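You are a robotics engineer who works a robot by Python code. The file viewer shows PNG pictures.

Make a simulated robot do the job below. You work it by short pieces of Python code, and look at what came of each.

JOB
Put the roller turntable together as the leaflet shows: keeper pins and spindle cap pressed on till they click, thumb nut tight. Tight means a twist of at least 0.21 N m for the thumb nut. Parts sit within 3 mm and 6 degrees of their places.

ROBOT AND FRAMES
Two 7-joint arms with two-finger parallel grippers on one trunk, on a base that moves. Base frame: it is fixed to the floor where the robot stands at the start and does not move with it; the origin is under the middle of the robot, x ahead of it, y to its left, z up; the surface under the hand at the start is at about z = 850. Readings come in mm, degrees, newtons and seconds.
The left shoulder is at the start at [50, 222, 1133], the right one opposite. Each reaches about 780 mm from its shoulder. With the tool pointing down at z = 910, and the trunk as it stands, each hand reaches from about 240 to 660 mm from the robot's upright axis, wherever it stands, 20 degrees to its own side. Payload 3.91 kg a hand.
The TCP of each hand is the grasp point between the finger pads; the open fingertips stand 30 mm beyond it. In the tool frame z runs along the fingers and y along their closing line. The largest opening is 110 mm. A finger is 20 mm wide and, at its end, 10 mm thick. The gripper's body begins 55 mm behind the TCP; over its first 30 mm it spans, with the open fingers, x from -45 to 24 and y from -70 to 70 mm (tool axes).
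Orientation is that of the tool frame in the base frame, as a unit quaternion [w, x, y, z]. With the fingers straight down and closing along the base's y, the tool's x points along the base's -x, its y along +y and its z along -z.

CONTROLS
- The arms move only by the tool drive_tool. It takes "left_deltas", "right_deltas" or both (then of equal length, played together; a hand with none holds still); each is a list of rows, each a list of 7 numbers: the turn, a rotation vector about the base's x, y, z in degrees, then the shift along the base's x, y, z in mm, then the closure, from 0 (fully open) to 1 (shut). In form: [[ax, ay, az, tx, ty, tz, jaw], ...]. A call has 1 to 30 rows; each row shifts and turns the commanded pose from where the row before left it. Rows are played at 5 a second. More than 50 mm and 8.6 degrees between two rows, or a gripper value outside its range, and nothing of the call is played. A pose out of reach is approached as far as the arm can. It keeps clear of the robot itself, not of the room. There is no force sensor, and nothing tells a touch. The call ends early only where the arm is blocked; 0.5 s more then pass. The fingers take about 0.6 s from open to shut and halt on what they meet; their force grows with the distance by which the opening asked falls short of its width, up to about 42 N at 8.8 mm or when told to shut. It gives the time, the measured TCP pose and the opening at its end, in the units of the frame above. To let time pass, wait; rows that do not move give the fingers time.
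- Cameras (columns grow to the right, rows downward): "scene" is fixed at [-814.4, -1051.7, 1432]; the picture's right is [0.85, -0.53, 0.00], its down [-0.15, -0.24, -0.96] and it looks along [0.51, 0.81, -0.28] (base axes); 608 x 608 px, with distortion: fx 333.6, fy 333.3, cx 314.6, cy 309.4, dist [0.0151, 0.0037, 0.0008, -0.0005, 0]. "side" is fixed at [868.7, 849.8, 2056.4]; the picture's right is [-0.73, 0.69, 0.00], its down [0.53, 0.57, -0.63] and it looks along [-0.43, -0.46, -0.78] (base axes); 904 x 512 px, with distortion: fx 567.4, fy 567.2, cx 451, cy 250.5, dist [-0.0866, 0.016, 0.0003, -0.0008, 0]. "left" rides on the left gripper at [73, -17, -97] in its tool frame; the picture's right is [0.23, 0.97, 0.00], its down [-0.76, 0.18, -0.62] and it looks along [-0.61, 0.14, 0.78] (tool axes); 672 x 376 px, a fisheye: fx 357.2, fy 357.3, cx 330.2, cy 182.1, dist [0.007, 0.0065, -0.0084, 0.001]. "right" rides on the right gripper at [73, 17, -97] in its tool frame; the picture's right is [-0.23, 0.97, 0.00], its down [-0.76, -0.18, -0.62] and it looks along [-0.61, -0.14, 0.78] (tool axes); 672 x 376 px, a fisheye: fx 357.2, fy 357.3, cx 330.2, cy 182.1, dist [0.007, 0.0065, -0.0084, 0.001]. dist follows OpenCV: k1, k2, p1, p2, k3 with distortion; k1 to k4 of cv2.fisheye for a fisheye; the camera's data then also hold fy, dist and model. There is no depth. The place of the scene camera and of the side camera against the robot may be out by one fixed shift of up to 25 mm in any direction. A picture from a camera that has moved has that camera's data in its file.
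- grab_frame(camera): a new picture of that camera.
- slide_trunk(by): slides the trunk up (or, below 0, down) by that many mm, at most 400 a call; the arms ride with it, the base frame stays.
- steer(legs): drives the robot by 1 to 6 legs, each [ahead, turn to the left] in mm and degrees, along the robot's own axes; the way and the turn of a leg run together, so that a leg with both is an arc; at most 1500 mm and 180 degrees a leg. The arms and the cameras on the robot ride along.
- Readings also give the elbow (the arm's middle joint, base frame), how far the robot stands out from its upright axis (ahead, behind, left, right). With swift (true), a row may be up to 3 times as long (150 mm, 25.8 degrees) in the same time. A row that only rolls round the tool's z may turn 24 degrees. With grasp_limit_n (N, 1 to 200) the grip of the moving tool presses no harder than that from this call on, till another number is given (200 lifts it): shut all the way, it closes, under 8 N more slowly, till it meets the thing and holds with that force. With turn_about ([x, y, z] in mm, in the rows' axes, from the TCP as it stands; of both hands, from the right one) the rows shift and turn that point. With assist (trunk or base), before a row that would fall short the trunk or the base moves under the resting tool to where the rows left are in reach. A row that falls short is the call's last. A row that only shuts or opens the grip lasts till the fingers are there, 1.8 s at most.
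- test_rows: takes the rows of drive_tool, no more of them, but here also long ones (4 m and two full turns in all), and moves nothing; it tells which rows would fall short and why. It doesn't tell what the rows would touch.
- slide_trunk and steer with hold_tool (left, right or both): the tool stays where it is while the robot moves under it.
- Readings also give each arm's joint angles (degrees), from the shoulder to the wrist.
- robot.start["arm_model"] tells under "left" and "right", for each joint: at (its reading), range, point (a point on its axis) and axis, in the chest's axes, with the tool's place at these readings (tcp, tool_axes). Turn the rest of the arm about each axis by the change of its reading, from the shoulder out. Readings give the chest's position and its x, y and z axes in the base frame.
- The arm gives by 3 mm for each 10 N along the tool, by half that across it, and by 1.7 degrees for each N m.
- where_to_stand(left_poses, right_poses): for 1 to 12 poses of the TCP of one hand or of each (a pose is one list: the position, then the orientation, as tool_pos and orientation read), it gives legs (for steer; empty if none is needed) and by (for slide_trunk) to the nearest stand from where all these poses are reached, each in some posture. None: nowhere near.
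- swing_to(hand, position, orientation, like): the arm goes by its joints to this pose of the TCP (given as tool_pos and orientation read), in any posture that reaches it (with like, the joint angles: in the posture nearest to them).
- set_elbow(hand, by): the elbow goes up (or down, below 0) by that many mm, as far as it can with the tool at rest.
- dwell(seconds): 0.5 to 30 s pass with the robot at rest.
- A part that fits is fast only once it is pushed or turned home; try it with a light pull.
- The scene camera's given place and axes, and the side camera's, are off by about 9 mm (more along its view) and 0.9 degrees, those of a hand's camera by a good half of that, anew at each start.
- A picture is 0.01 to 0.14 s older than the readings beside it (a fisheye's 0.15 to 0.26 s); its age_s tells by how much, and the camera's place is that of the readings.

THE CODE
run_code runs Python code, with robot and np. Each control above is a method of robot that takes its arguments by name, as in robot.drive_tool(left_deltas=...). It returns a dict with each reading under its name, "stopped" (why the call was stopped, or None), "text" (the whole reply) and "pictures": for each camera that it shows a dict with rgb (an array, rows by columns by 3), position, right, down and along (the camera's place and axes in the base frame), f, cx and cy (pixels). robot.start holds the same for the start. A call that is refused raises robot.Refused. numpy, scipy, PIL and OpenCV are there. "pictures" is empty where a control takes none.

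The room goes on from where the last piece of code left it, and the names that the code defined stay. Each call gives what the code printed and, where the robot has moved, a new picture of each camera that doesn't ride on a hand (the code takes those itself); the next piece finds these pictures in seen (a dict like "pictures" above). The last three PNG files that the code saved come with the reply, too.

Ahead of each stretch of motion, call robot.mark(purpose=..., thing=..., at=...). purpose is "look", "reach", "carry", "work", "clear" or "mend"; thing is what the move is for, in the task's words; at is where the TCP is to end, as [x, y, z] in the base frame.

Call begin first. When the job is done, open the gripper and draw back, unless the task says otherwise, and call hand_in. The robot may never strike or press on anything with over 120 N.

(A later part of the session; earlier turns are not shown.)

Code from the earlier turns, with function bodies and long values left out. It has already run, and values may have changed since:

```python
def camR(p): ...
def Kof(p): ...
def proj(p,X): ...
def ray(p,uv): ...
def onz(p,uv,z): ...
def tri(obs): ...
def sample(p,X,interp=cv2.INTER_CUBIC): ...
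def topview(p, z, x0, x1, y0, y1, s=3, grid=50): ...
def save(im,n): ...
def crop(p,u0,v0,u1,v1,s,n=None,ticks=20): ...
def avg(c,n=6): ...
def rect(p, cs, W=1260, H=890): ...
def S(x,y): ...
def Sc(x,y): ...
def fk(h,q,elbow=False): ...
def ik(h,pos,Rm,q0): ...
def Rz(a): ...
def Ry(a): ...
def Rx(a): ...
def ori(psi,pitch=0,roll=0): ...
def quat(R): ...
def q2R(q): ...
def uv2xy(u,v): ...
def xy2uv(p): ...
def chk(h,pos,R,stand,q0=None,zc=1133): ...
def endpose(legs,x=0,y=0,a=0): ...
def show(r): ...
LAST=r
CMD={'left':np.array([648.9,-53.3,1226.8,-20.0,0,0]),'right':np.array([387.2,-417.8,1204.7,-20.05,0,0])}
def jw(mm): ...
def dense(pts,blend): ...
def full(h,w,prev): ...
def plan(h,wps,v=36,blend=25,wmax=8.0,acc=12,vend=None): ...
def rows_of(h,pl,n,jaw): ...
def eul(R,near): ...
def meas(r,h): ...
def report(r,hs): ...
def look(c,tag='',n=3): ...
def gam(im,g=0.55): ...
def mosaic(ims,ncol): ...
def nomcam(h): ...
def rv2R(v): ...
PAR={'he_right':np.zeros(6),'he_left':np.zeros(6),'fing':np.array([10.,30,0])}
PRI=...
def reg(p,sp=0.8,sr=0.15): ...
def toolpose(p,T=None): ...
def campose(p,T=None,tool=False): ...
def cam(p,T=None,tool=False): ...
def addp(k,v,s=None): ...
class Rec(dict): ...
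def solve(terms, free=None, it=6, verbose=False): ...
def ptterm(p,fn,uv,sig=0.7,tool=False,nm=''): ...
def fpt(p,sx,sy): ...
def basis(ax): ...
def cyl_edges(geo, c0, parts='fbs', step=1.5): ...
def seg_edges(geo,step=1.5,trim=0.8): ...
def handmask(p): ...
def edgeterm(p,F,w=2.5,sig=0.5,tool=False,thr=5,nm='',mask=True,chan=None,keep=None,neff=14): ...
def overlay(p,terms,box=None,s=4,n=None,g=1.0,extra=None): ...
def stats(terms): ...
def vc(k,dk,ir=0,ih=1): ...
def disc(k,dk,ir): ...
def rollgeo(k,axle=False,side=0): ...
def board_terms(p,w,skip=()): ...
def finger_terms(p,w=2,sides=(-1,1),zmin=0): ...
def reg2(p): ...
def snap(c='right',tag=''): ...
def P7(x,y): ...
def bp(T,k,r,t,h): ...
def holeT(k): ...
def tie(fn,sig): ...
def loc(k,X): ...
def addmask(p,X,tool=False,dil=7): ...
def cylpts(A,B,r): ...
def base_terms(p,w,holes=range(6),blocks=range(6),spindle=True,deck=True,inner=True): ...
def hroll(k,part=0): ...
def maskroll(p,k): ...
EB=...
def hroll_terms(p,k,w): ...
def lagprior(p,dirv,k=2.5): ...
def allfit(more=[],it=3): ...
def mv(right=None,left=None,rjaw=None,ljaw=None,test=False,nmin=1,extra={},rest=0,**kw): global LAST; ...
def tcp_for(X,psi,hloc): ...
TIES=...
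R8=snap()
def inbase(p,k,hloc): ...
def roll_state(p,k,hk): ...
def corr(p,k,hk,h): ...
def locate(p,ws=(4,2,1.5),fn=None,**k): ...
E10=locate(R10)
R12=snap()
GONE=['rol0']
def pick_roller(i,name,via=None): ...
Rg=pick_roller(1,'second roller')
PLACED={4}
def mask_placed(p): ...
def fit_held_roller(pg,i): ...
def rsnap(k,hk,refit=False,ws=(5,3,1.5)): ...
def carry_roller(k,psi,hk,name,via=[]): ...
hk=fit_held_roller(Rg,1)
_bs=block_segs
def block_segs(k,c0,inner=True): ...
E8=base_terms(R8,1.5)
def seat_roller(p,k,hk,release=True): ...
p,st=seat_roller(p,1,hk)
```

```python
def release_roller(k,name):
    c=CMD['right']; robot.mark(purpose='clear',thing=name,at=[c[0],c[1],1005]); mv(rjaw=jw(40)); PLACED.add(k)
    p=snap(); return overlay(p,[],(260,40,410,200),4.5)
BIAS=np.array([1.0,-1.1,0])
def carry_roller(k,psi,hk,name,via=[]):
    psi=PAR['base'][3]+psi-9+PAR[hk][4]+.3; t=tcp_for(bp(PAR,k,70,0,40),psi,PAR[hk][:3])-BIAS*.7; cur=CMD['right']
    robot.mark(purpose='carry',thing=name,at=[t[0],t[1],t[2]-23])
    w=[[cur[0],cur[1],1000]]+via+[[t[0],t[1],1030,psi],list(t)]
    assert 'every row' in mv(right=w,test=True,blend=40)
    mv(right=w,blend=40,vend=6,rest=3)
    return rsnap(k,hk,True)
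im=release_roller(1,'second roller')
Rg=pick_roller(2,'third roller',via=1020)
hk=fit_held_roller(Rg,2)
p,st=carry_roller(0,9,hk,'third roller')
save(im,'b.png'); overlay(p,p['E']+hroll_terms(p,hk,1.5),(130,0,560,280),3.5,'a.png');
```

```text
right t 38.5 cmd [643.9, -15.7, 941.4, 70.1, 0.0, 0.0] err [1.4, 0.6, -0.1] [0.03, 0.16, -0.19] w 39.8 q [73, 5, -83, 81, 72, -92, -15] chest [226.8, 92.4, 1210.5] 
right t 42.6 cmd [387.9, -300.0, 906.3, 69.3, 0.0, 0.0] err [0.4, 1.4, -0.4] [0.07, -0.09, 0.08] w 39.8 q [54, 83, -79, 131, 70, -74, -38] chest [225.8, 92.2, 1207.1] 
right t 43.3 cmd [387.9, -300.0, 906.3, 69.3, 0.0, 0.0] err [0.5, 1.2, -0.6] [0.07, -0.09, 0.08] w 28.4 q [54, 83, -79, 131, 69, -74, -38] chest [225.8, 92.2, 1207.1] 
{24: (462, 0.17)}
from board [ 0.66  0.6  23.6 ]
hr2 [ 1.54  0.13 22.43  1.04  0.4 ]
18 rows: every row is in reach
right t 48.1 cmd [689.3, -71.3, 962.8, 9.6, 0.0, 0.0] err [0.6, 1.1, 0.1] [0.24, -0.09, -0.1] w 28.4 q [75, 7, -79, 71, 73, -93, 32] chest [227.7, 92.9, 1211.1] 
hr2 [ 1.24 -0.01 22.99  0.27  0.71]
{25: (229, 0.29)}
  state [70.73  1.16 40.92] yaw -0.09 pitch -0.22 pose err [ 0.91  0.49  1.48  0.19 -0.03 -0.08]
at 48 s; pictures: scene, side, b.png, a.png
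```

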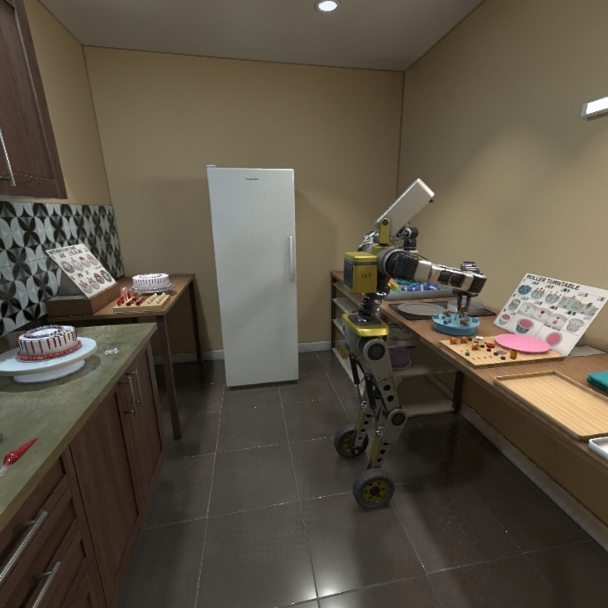

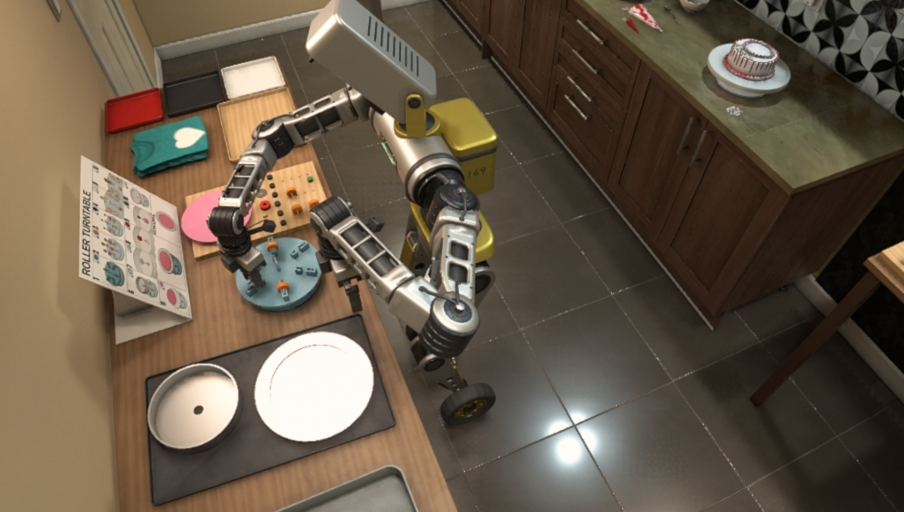

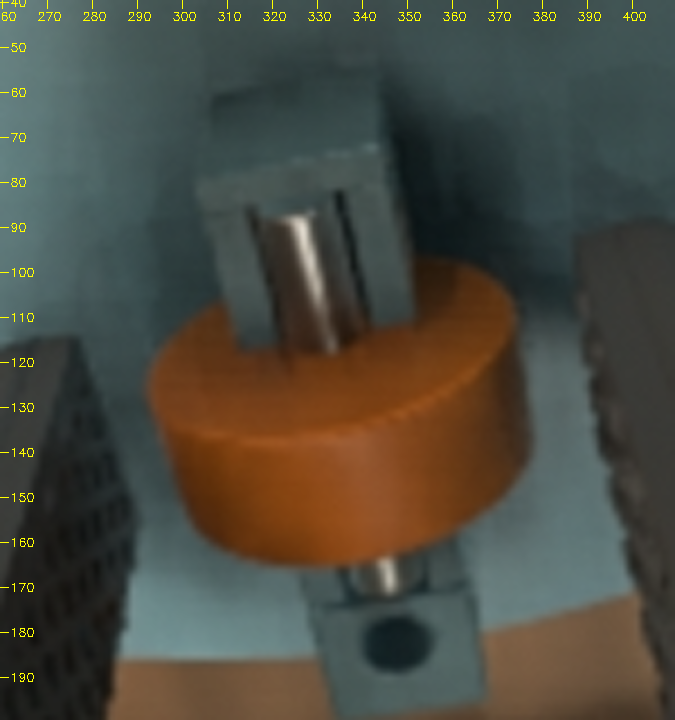

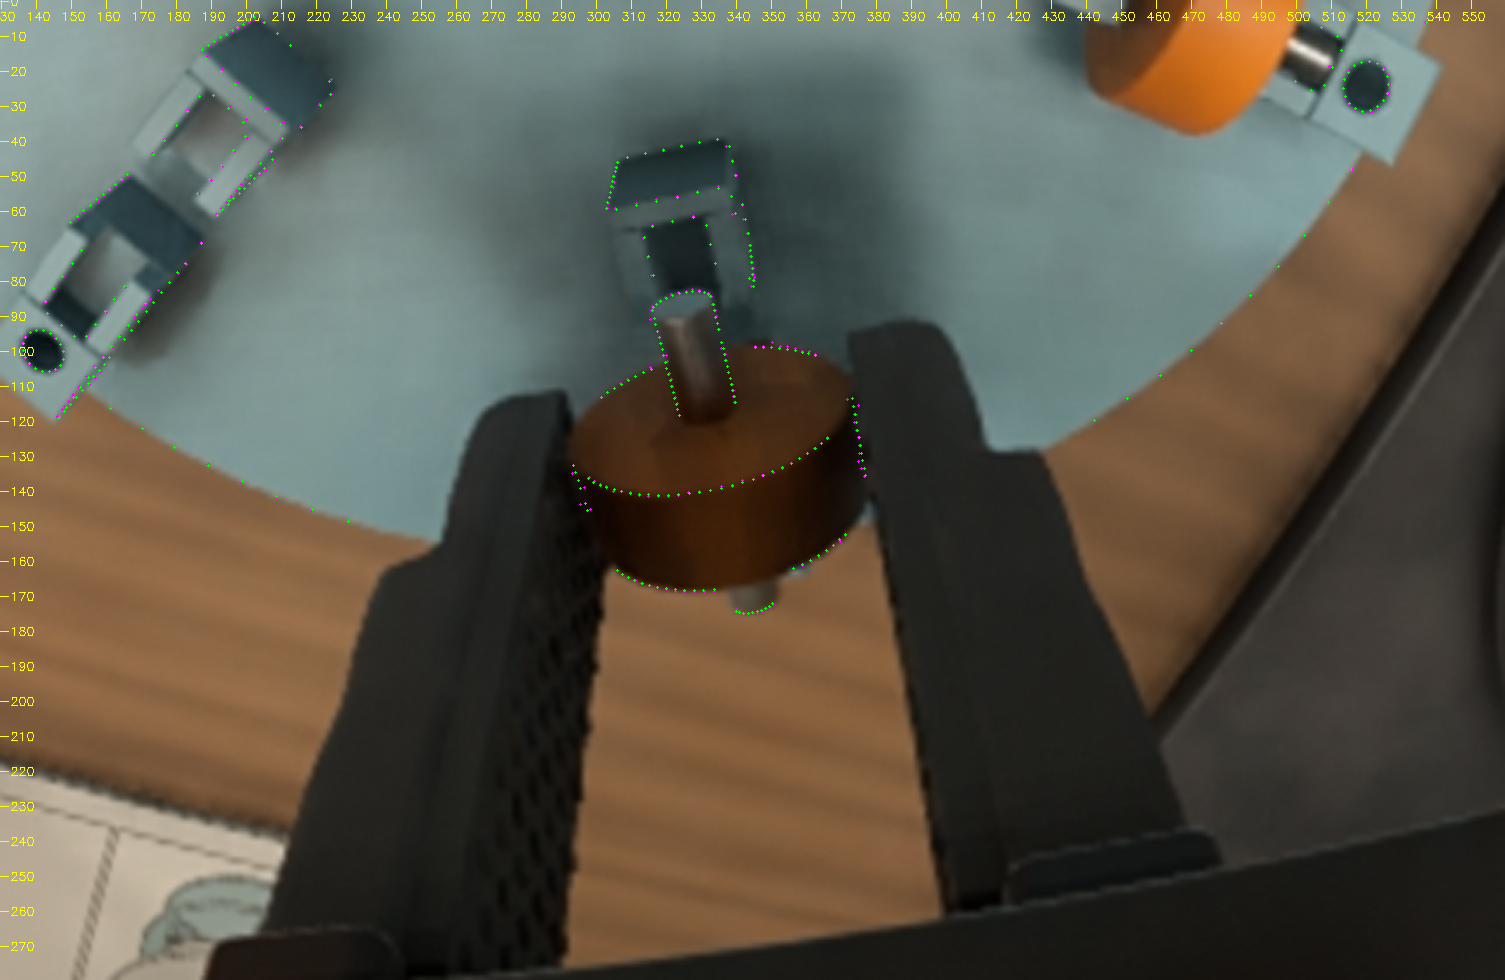

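```python
def seat_roller(p,k,hk):
    g=np.array(corr(p,k,hk,24.4)); e=PAR['v%d'%p['id']][:3]; g[:3]+=0.4*(e-BIAS)
    mv(right=[[g[0],g[1],CMD['right'][2]-2,g[3]],g],v=6,acc=4,blend=1,rest=2,nmin=4)
    p,st=rsnap(k,hk)
    for i in range(2):
        c=st[0]
        if abs(c[0]-70)<.5 and abs(c[1])<.6 and abs(st[1])<.7: break
        g=corr(p,k,hk,max(min(c[2],23.7),23.5)); mv(right=[g],rest=2); p,st=rsnap(k,hk)
    im1=overlay(p,[],(260,40,410,200),4.5)
    g=corr(p,k,hk,16.7); c=CMD['right']
    mv(right=[[g[0],g[1],c[2]-1],g[:3]],v=3,acc=3,blend=.5,rest=2)
    p,st=rsnap(k,hk,True)
    save(mosaic([im1,overlay(p,[],(260,40,410,200),4.5)],2),'a.png')
    return p,st
p,st=seat_roller(p,0,hk)
```

```text
right t 49.6 cmd [688.7, -72.0, 946.9, 9.7, 0.0, 0.0] err [-0.3, 1.6, -1.8] [0.24, -0.09, -0.19] w 28.4 q [74, 7, -80, 71, 72, -91, 32] chest [227.7, 92.9, 1211.1] 
{26: (242, 0.3)}
  state [69.31  0.05 22.85] yaw -0.09 pitch -0.20 pose err [ 0.25 -0.2  -0.66  0.17 -0.05 -0.17]
right t 50.3 cmd [689.4, -71.9, 947.5, 9.8, 0.0, 0.0] err [-1.5, 1.3, -1.4] [0.24, -0.09, -0.27] w 28.4 q [74, 7, -79, 70, 72, -92, 32] chest [227.7, 92.9, 1211.1] 
{27: (244, 0.31)}
  state [69.86  0.91 23.71] yaw -0.08 pitch -0.25 pose err [-0.    0.67 -0.45  0.2   0.01 -0.25]
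right t 51.0 cmd [689.6, -72.8, 947.5, 9.9, 0.0, 0.0] err [-0.6, 1.6, -0.0] [0.35, -0.08, -0.36] w 28.4 q [74, 7, -79, 70, 72, -91, 32] chest [227.7, 92.9, 1211.1] 
{28: (248, 0.3)}
  state [70.11 -0.5  23.82] yaw -0.03 pitch -0.21 pose err [ 0.17  0.18 -0.32  0.24 -0.02 -0.28]
right t 52.3 cmd [689.5, -72.3, 940.4, 9.9, 0.0, 0.0] err [0.0, 1.4, -0.3] [0.35, -0.08, -0.36] w 28.4 q [73, 7, -80, 70, 72, -91, 31] chest [227.7, 93.0, 1211.1] 
hr2 [ 1.36  0.09 22.76  0.6   0.95]
{29: (255, 0.3)}
  state [69.86 -0.43 17.63] yaw -0.31 pitch -0.52 pose err [ 0.24 -0.34  0.38  0.22 -0.04 -0.32]
at 52 s; pictures: scene, side, a.png
```

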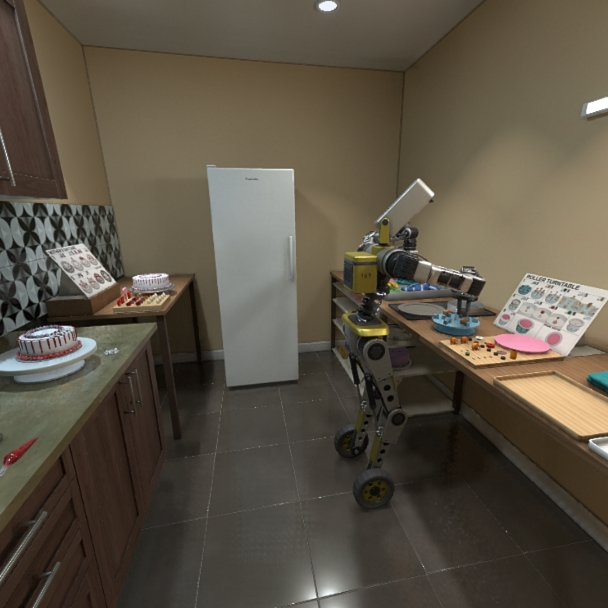

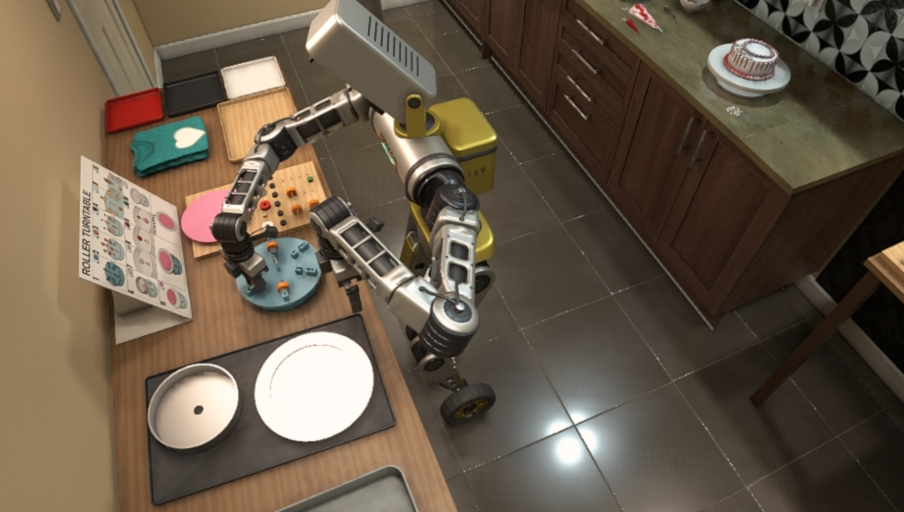

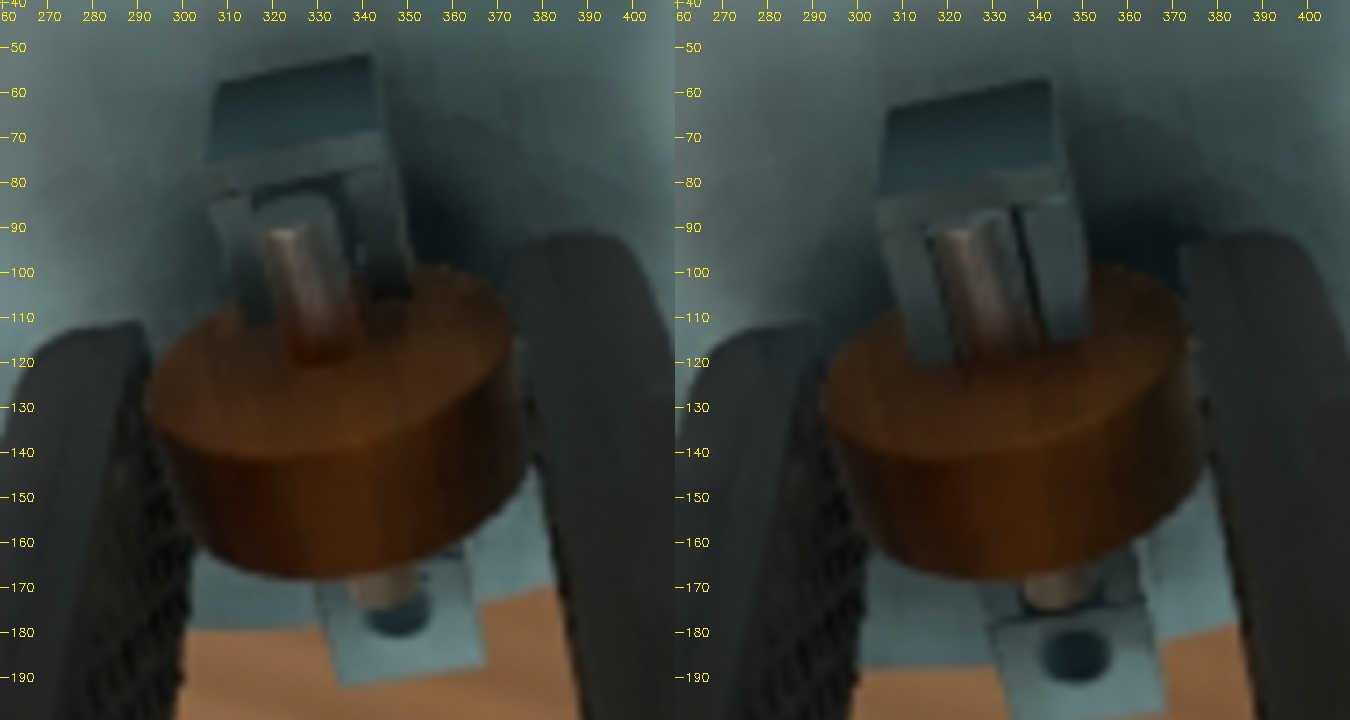

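```python
BIAS=np.array([0.6,-0.5,0])
def seat_roller(p,k,hk):
    g=np.array(corr(p,k,hk,24.6)); e=PAR['v%d'%p['id']][:3]; g[:3]+=0.5*(e-BIAS)
    mv(right=[[g[0],g[1],CMD['right'][2]-2,g[3]],g],v=6,acc=4,blend=1,rest=2,nmin=4)
    p,st=rsnap(k,hk)
    for i in range(2):
        c=st[0]
        if abs(c[0]-70)<.9 and abs(c[1])<1.2 and abs(st[1])<.9: break
        g=corr(p,k,hk,max(min(c[2],23.7),23.5)); mv(right=[g],rest=2); p,st=rsnap(k,hk)
    im1=overlay(p,[],(260,40,410,200),4.5)
    g=corr(p,k,hk,16.7); c=CMD['right']
    mv(right=[[g[0],g[1],c[2]-max(0,st[0][2]-23.6)],g[:3]],v=2,acc=2,blend=.3,rest=2)
    p,st=rsnap(k,hk,True)
    save(mosaic([im1,overlay(p,[],(260,40,410,200),4.5)],2),'a.png')
    return p,st
im=release_roller(0,'third roller'); save(im,'b.png')
Rg=pick_roller(3,'fourth roller',via=1020)
hk=fit_held_roller(Rg,3)
p,st=carry_roller(5,129,hk,'fourth roller')
overlay(p,p['E']+hroll_terms(p,hk,1.5),(130,0,560,280),3,'c.png')
assert abs(st[0][0]-70)<3 and abs(st[0][1])<3
p,st=seat_roller(p,5,hk)
```

```text
right t 52.9 cmd [689.5, -72.3, 940.4, 9.9, 0.0, 0.0] err [-1.1, -0.9, -0.7] [0.35, -0.08, 0.23] w 39.8 q [73, 7, -80, 70, 72, -91, 31] chest [227.7, 92.9, 1211.1] 
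right t 56.9 cmd [434.9, -317.6, 906.3, 69.3, 0.0, 0.0] err [-1.5, 0.9, -0.3] [0.0, 0.0, 0.08] w 39.8 q [58, 76, -79, 122, 73, -77, -42] chest [226.7, 92.9, 1205.8] 
right t 57.9 cmd [434.9, -317.6, 906.3, 69.3, 0.0, 0.0] err [-0.1, 1.0, 0.2] [0.0, 0.0, 0.08] w 28.7 q [59, 75, -79, 121, 73, -77, -42] chest [226.7, 92.9, 1205.8] 
{31: (310, 0.19)}
from board [-0.33  0.35 23.84]
hr3 [ 0.38  0.01 22.46  1.16  0.62]
15 rows: every row is in reach
right t 62.0 cmd [662.6, -136.9, 962.8, 129.8, 0.0, 0.0] err [-0.7, 1.4, -0.1] [0.05, 0.1, 0.21] w 28.7 q [76, 20, -81, 82, 76, -92, -89] chest [226.7, 92.9, 1209.7] 
hr3 [ 0.02 -0.02 23.02  1.11  0.54]
{32: (311, 0.24)}
  state [69.09 -0.34 39.61] yaw 0.58 pitch 1.03 pose err [-0.17 -0.17  0.16  0.04  0.09  0.2 ]
right t 63.3 cmd [663.0, -137.2, 947.9, 129.3, 0.0, 0.0] err [0.1, 0.3, 1.0] [0.05, 0.1, 0.32] w 28.7 q [75, 20, -81, 81, 75, -90, -89] chest [226.7, 92.9, 1209.7] 
{33: (280, 0.23)}
  state [69.5  -0.24 25.48] yaw 0.06 pitch 1.04 pose err [-0.28 -0.09  0.96  0.02  0.1   0.26]
right t 65.0 cmd [663.5, -137.5, 939.1, 129.3, 0.0, 0.0] err [-0.1, 0.2, -0.3] [0.05, 0.1, 0.32] w 28.7 q [74, 19, -82, 80, 75, -90, -90] chest [226.7, 92.9, 1209.7] 
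hr3 [-0.05  0.11 23.03  1.21  0.03]
{34: (270, 0.24)}
  state [70.42 -0.08 16.75] yaw 0.59 pitch 1.16 pose err [ 0.06 -0.43  1.02  0.    0.07  0.27]
at 65 s; pictures: scene, side, b.png, c.png, a.png
```

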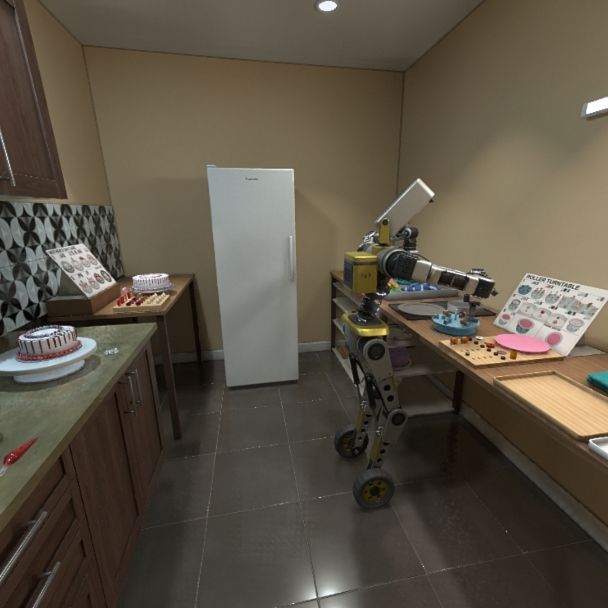

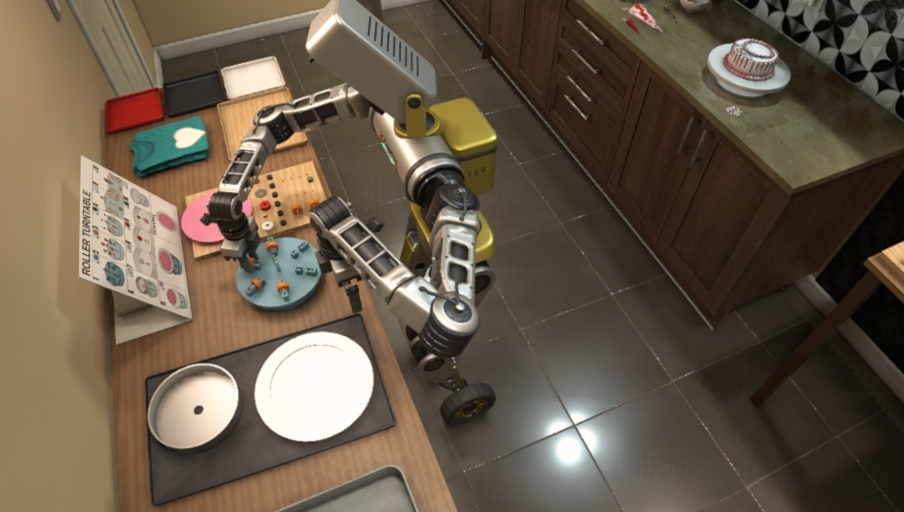

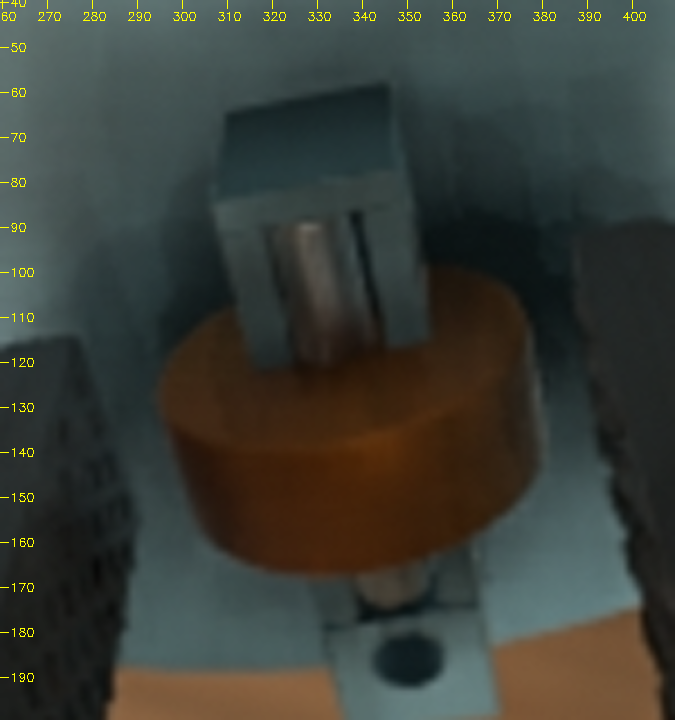

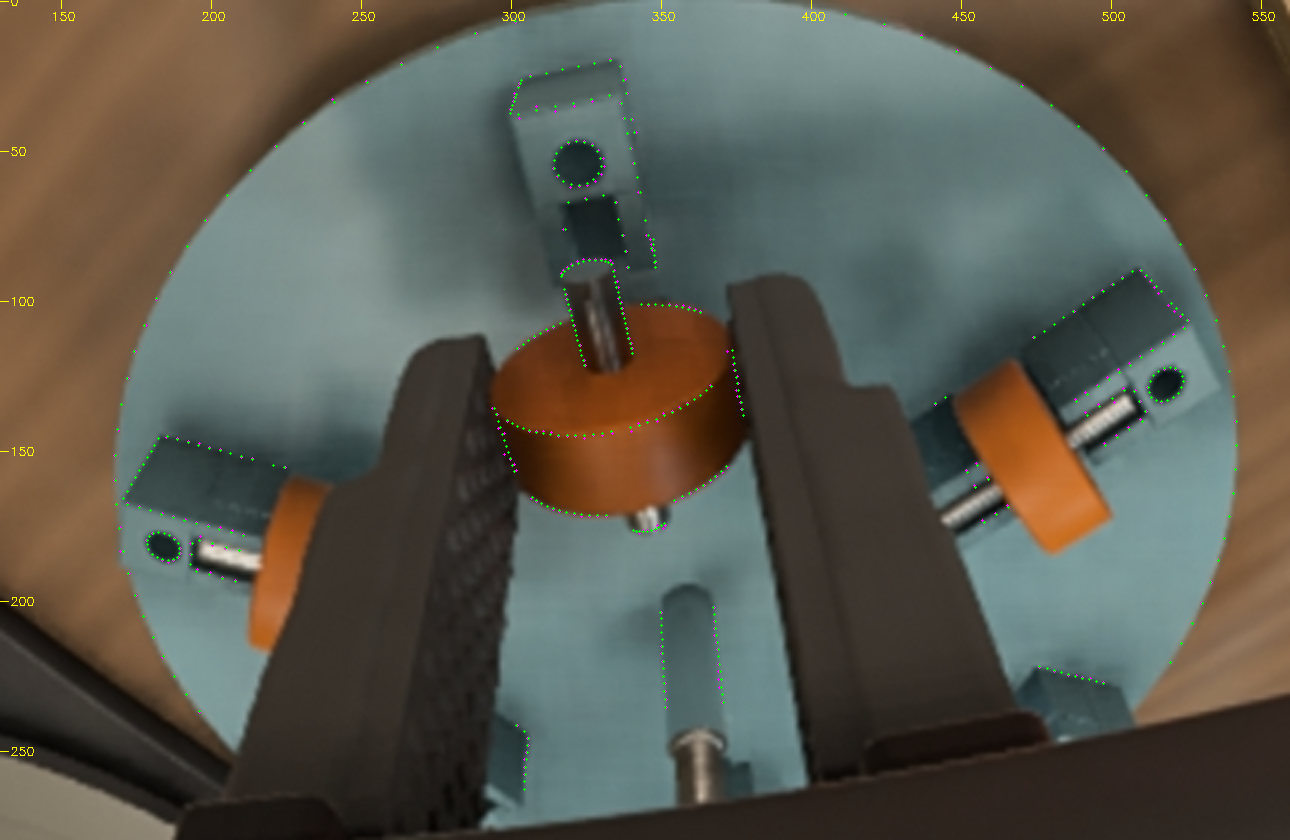

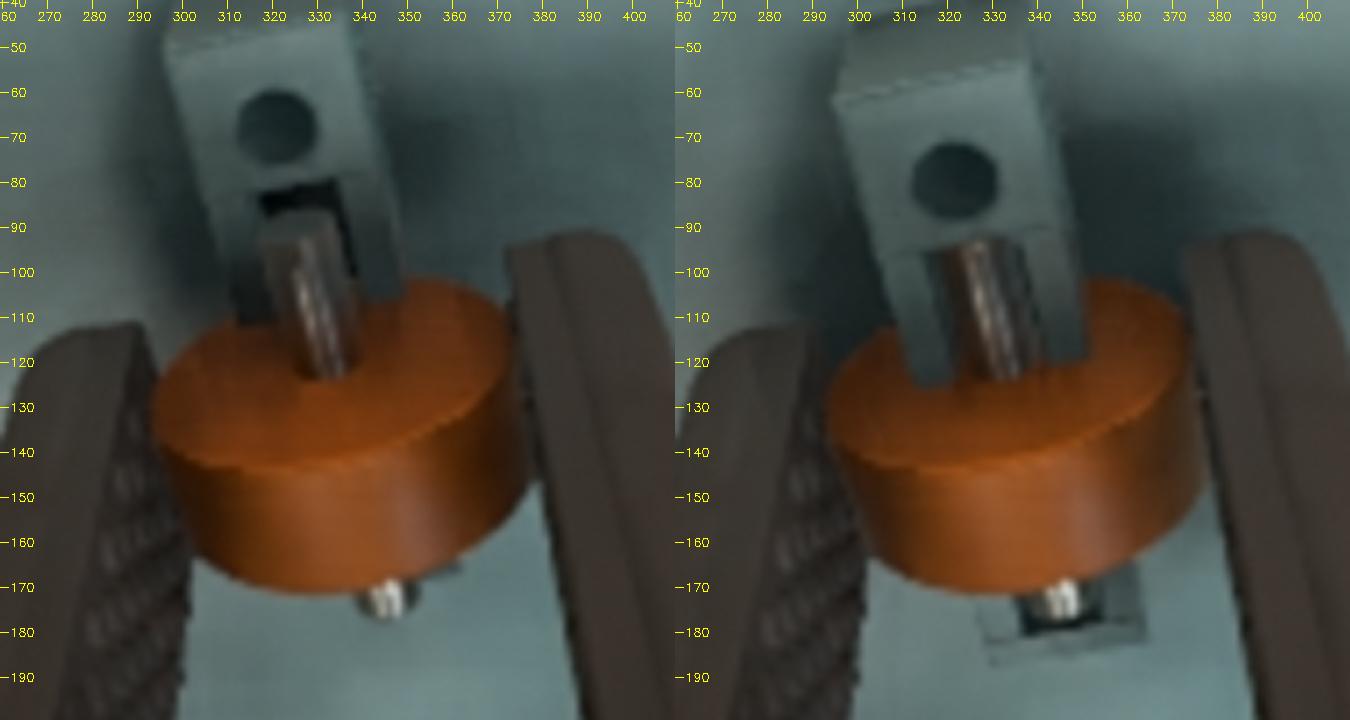

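```python
BIAS=np.array([0.3,-0.3,0.2])
im=release_roller(5,'fourth roller'); save(im,'b.png')
c=PAR['rol4']; print(c,PAR['rol5'])
assert 'every row' in mv(right=[[CMD['right'][0],CMD['right'][1],1020],[c[0],c[1],975,69.3],[c[0],c[1],906.3]],test=True)
Rg=pick_roller(4,'fifth roller',via=1010)
hk=fit_held_roller(Rg,4)
p,st=carry_roller(2,129,hk,'fifth roller')
overlay(p,p['E']+hroll_terms(p,hk,1.5),(130,0,560,280),3,'c.png')
assert abs(st[0][0]-70)<3 and abs(st[0][1])<3
p,st=seat_roller(p,2,hk)
```

```text
right t 65.6 cmd [663.5, -137.5, 939.1, 129.3, 0.0, 0.0] err [-0.1, 0.3, -0.2] [0.05, 0.1, 0.32] w 39.7 q [74, 19, -82, 80, 75, -90, -90] chest [226.7, 92.9, 1209.7] 
[ 414.16 -229.57  883.38   68.95] [ 461.01 -247.12  883.38   69.41]
14 rows: every row is in reach
right t 68.9 cmd [414.2, -229.6, 906.3, 69.3, 0.0, 0.0] err [-1.3, -0.2, 1.9] [0.07, -0.09, -0.08] w 39.7 q [56, 69, -80, 135, 66, -82, -22] chest [226.5, 93.0, 1206.7] 
right t 69.7 cmd [414.2, -229.6, 906.3, 69.3, 0.0, 0.0] err [-0.8, 0.3, 2.1] [0.07, -0.09, -0.08] w 28.9 q [56, 68, -80, 135, 66, -83, -22] chest [226.5, 93.0, 1206.7] 
{36: (359, 0.24)}
from board [ 0.88 -0.12 25.22]
hr4 [ 1.8  -0.08 24.42  1.27  0.71]
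14 rows: every row is in reach
right t 73.6 cmd [573.9, -27.1, 964.6, 129.9, 0.0, 0.0] err [-2.1, 0.7, 1.4] [-0.11, 0.3, -0.08] w 28.9 q [74, 14, -84, 103, 76, -95, -62] chest [227.1, 91.8, 1209.5] 
hr4 [ 1.75 -0.07 24.48  0.77  0.8 ]
{37: (167, 0.23)}
  state [70.95  0.55 40.64] yaw 0.04 pitch -0.75 pose err [-0.67  0.22  0.83 -0.16  0.23 -0.17]
right t 75.1 cmd [574.4, -27.2, 948.9, 129.9, 0.0, 0.0] err [-0.2, 0.5, 1.2] [-0.21, 0.35, -0.04] w 28.9 q [73, 14, -85, 102, 74, -93, -63] chest [227.1, 91.8, 1209.5] 
{38: (192, 0.25)}
  state [70.18 -0.03 25.48] yaw 0.06 pitch -0.75 pose err [-0.27  0.11  1.4  -0.15  0.23 -0.11]
right t 76.8 cmd [574.5, -27.4, 940.1, 129.9, 0.0, 0.0] err [-1.9, 1.2, 2.0] [-0.21, 0.1, -0.04] w 28.9 q [72, 14, -86, 102, 73, -93, -63] chest [227.1, 91.8, 1209.5] 
hr4 [ 1.93 -0.1  24.21  1.03  0.97]
{39: (209, 0.21)}
  state [69.97  0.03 17.9 ] yaw -0.20 pitch -1.05 pose err [-0.46  0.17  2.33 -0.1   0.09 -0.2 ]
at 77 s; pictures: scene, side, b.png, c.png, a.png
```

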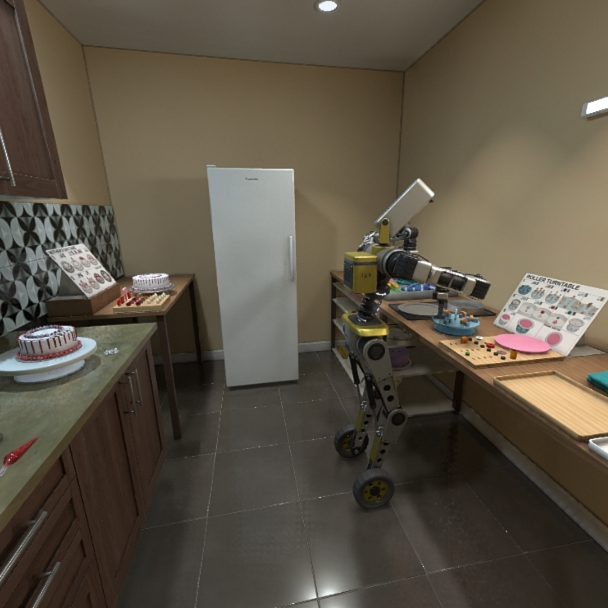

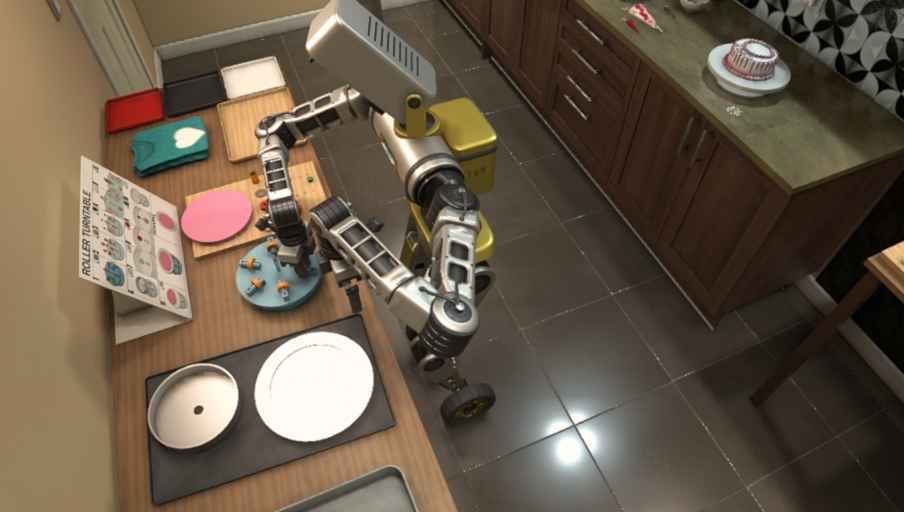

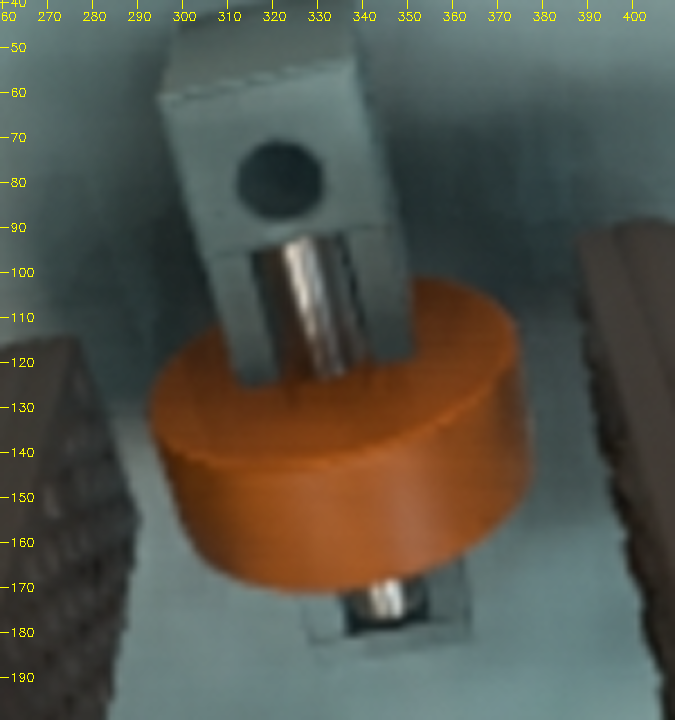

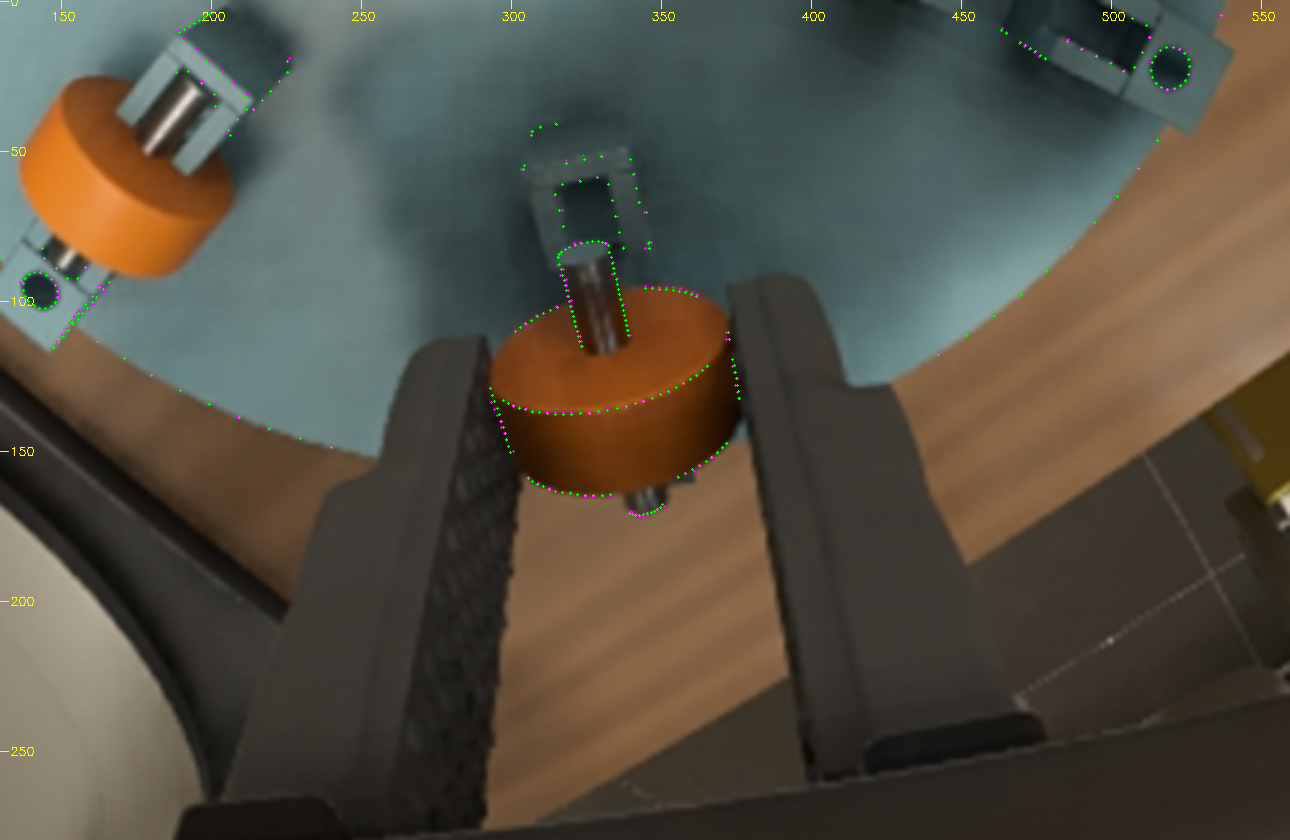

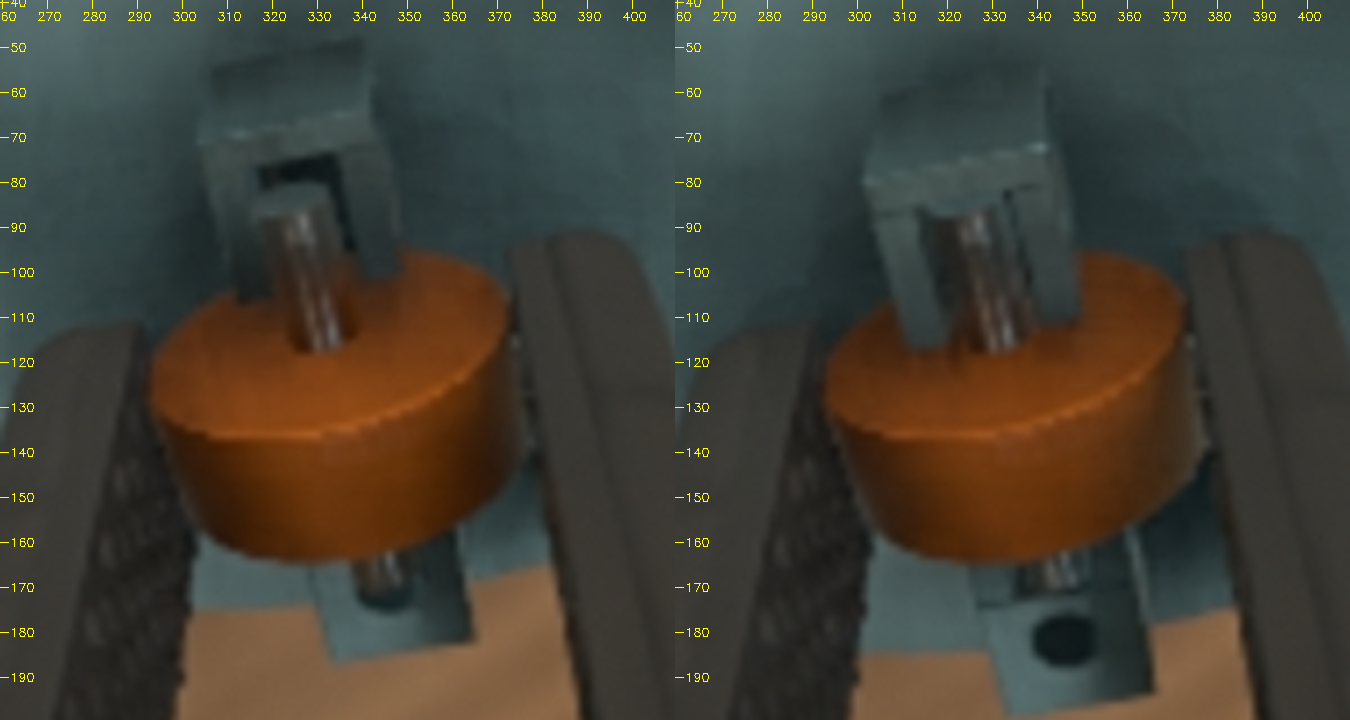

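```python
im=release_roller(2,'fifth roller'); save(im,'b.png')
Rg=pick_roller(5,'sixth roller',via=1015); Rg5=Rg
hk=fit_held_roller(Rg,5)
p,st=carry_roller(3,9,hk,'sixth roller')
overlay(p,p['E']+hroll_terms(p,hk,1.5),(130,0,560,280),3,'c.png')
assert abs(st[0][0]-70)<3 and abs(st[0][1])<3
p,st=seat_roller(p,3,hk)
```

```text
right t 77.4 cmd [574.5, -27.4, 940.1, 129.9, 0.0, 0.0] err [-2.8, -0.4, -0.0] [-0.06, 0.15, -0.04] w 39.6 q [72, 14, -86, 102, 73, -92, -63] chest [227.1, 91.9, 1209.5] 
right t 80.8 cmd [461.0, -247.1, 906.3, 69.3, 0.0, 0.0] err [-1.1, 0.1, 0.9] [-0.03, -0.16, -0.08] w 39.6 q [59, 63, -79, 125, 69, -83, -28] chest [226.6, 93.4, 1208.3] 
right t 82.1 cmd [461.0, -247.1, 906.3, 69.3, 0.0, 0.0] err [-1.1, 0.6, 1.0] [-0.09, -0.07, -0.08] w 28.9 q [61, 63, -81, 125, 69, -83, -27] chest [226.7, 93.5, 1207.9] 
{41: (249, 0.34)}
from board [-0.34 -0.25 24.54]
hr5 [ 0.28  0.03 23.55  1.05  0.23]
14 rows: every row is in reach
right t 86.0 cmd [550.2, -93.7, 963.8, 9.4, 0.0, 0.0] err [-0.9, 0.4, -1.3] [0.01, -0.11, 0.07] w 28.9 q [73, 28, -82, 112, 76, -94, 53] chest [227.0, 91.5, 1208.1] 
hr5 [ 0.31 -0.02 23.66  0.32  0.4 ]
{42: (309, 0.19)}
  state [70.23 -0.18 39.33] yaw 0.30 pitch 0.33 pose err [-0.02 -0.03 -0.43  0.06  0.03  0.17]
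right t 87.3 cmd [550.3, -93.7, 948.7, 9.1, 0.0, 0.0] err [-0.5, -0.2, 1.1] [0.11, 0.01, -0.08] w 28.9 q [72, 28, -83, 112, 74, -93, 53] chest [227.0, 91.5, 1208.1] 
{43: (286, 0.19)}
  state [70.56  0.16 25.79] yaw -0.15 pitch 0.37 pose err [-0.37 -0.43  1.08  0.11  0.06  0.02]
right t 89.0 cmd [550.8, -93.5, 939.6, 9.1, 0.0, 0.0] err [-1.4, 1.5, 1.1] [0.12, -0.11, -0.08] w 28.9 q [71, 28, -85, 111, 73, -91, 52] chest [225.8, 92.7, 1208.8] 
hr5 [ 0.72 -0.03 22.76 -0.17  0.76]
{44: (275, 0.19)}
  state [70.25 -0.22 18.29] yaw -0.53 pitch -0.16 pose err [-0.26 -0.17  1.77  0.09  0.02  0.  ]
at 89 s; pictures: scene, side, b.png, c.png, a.png
```

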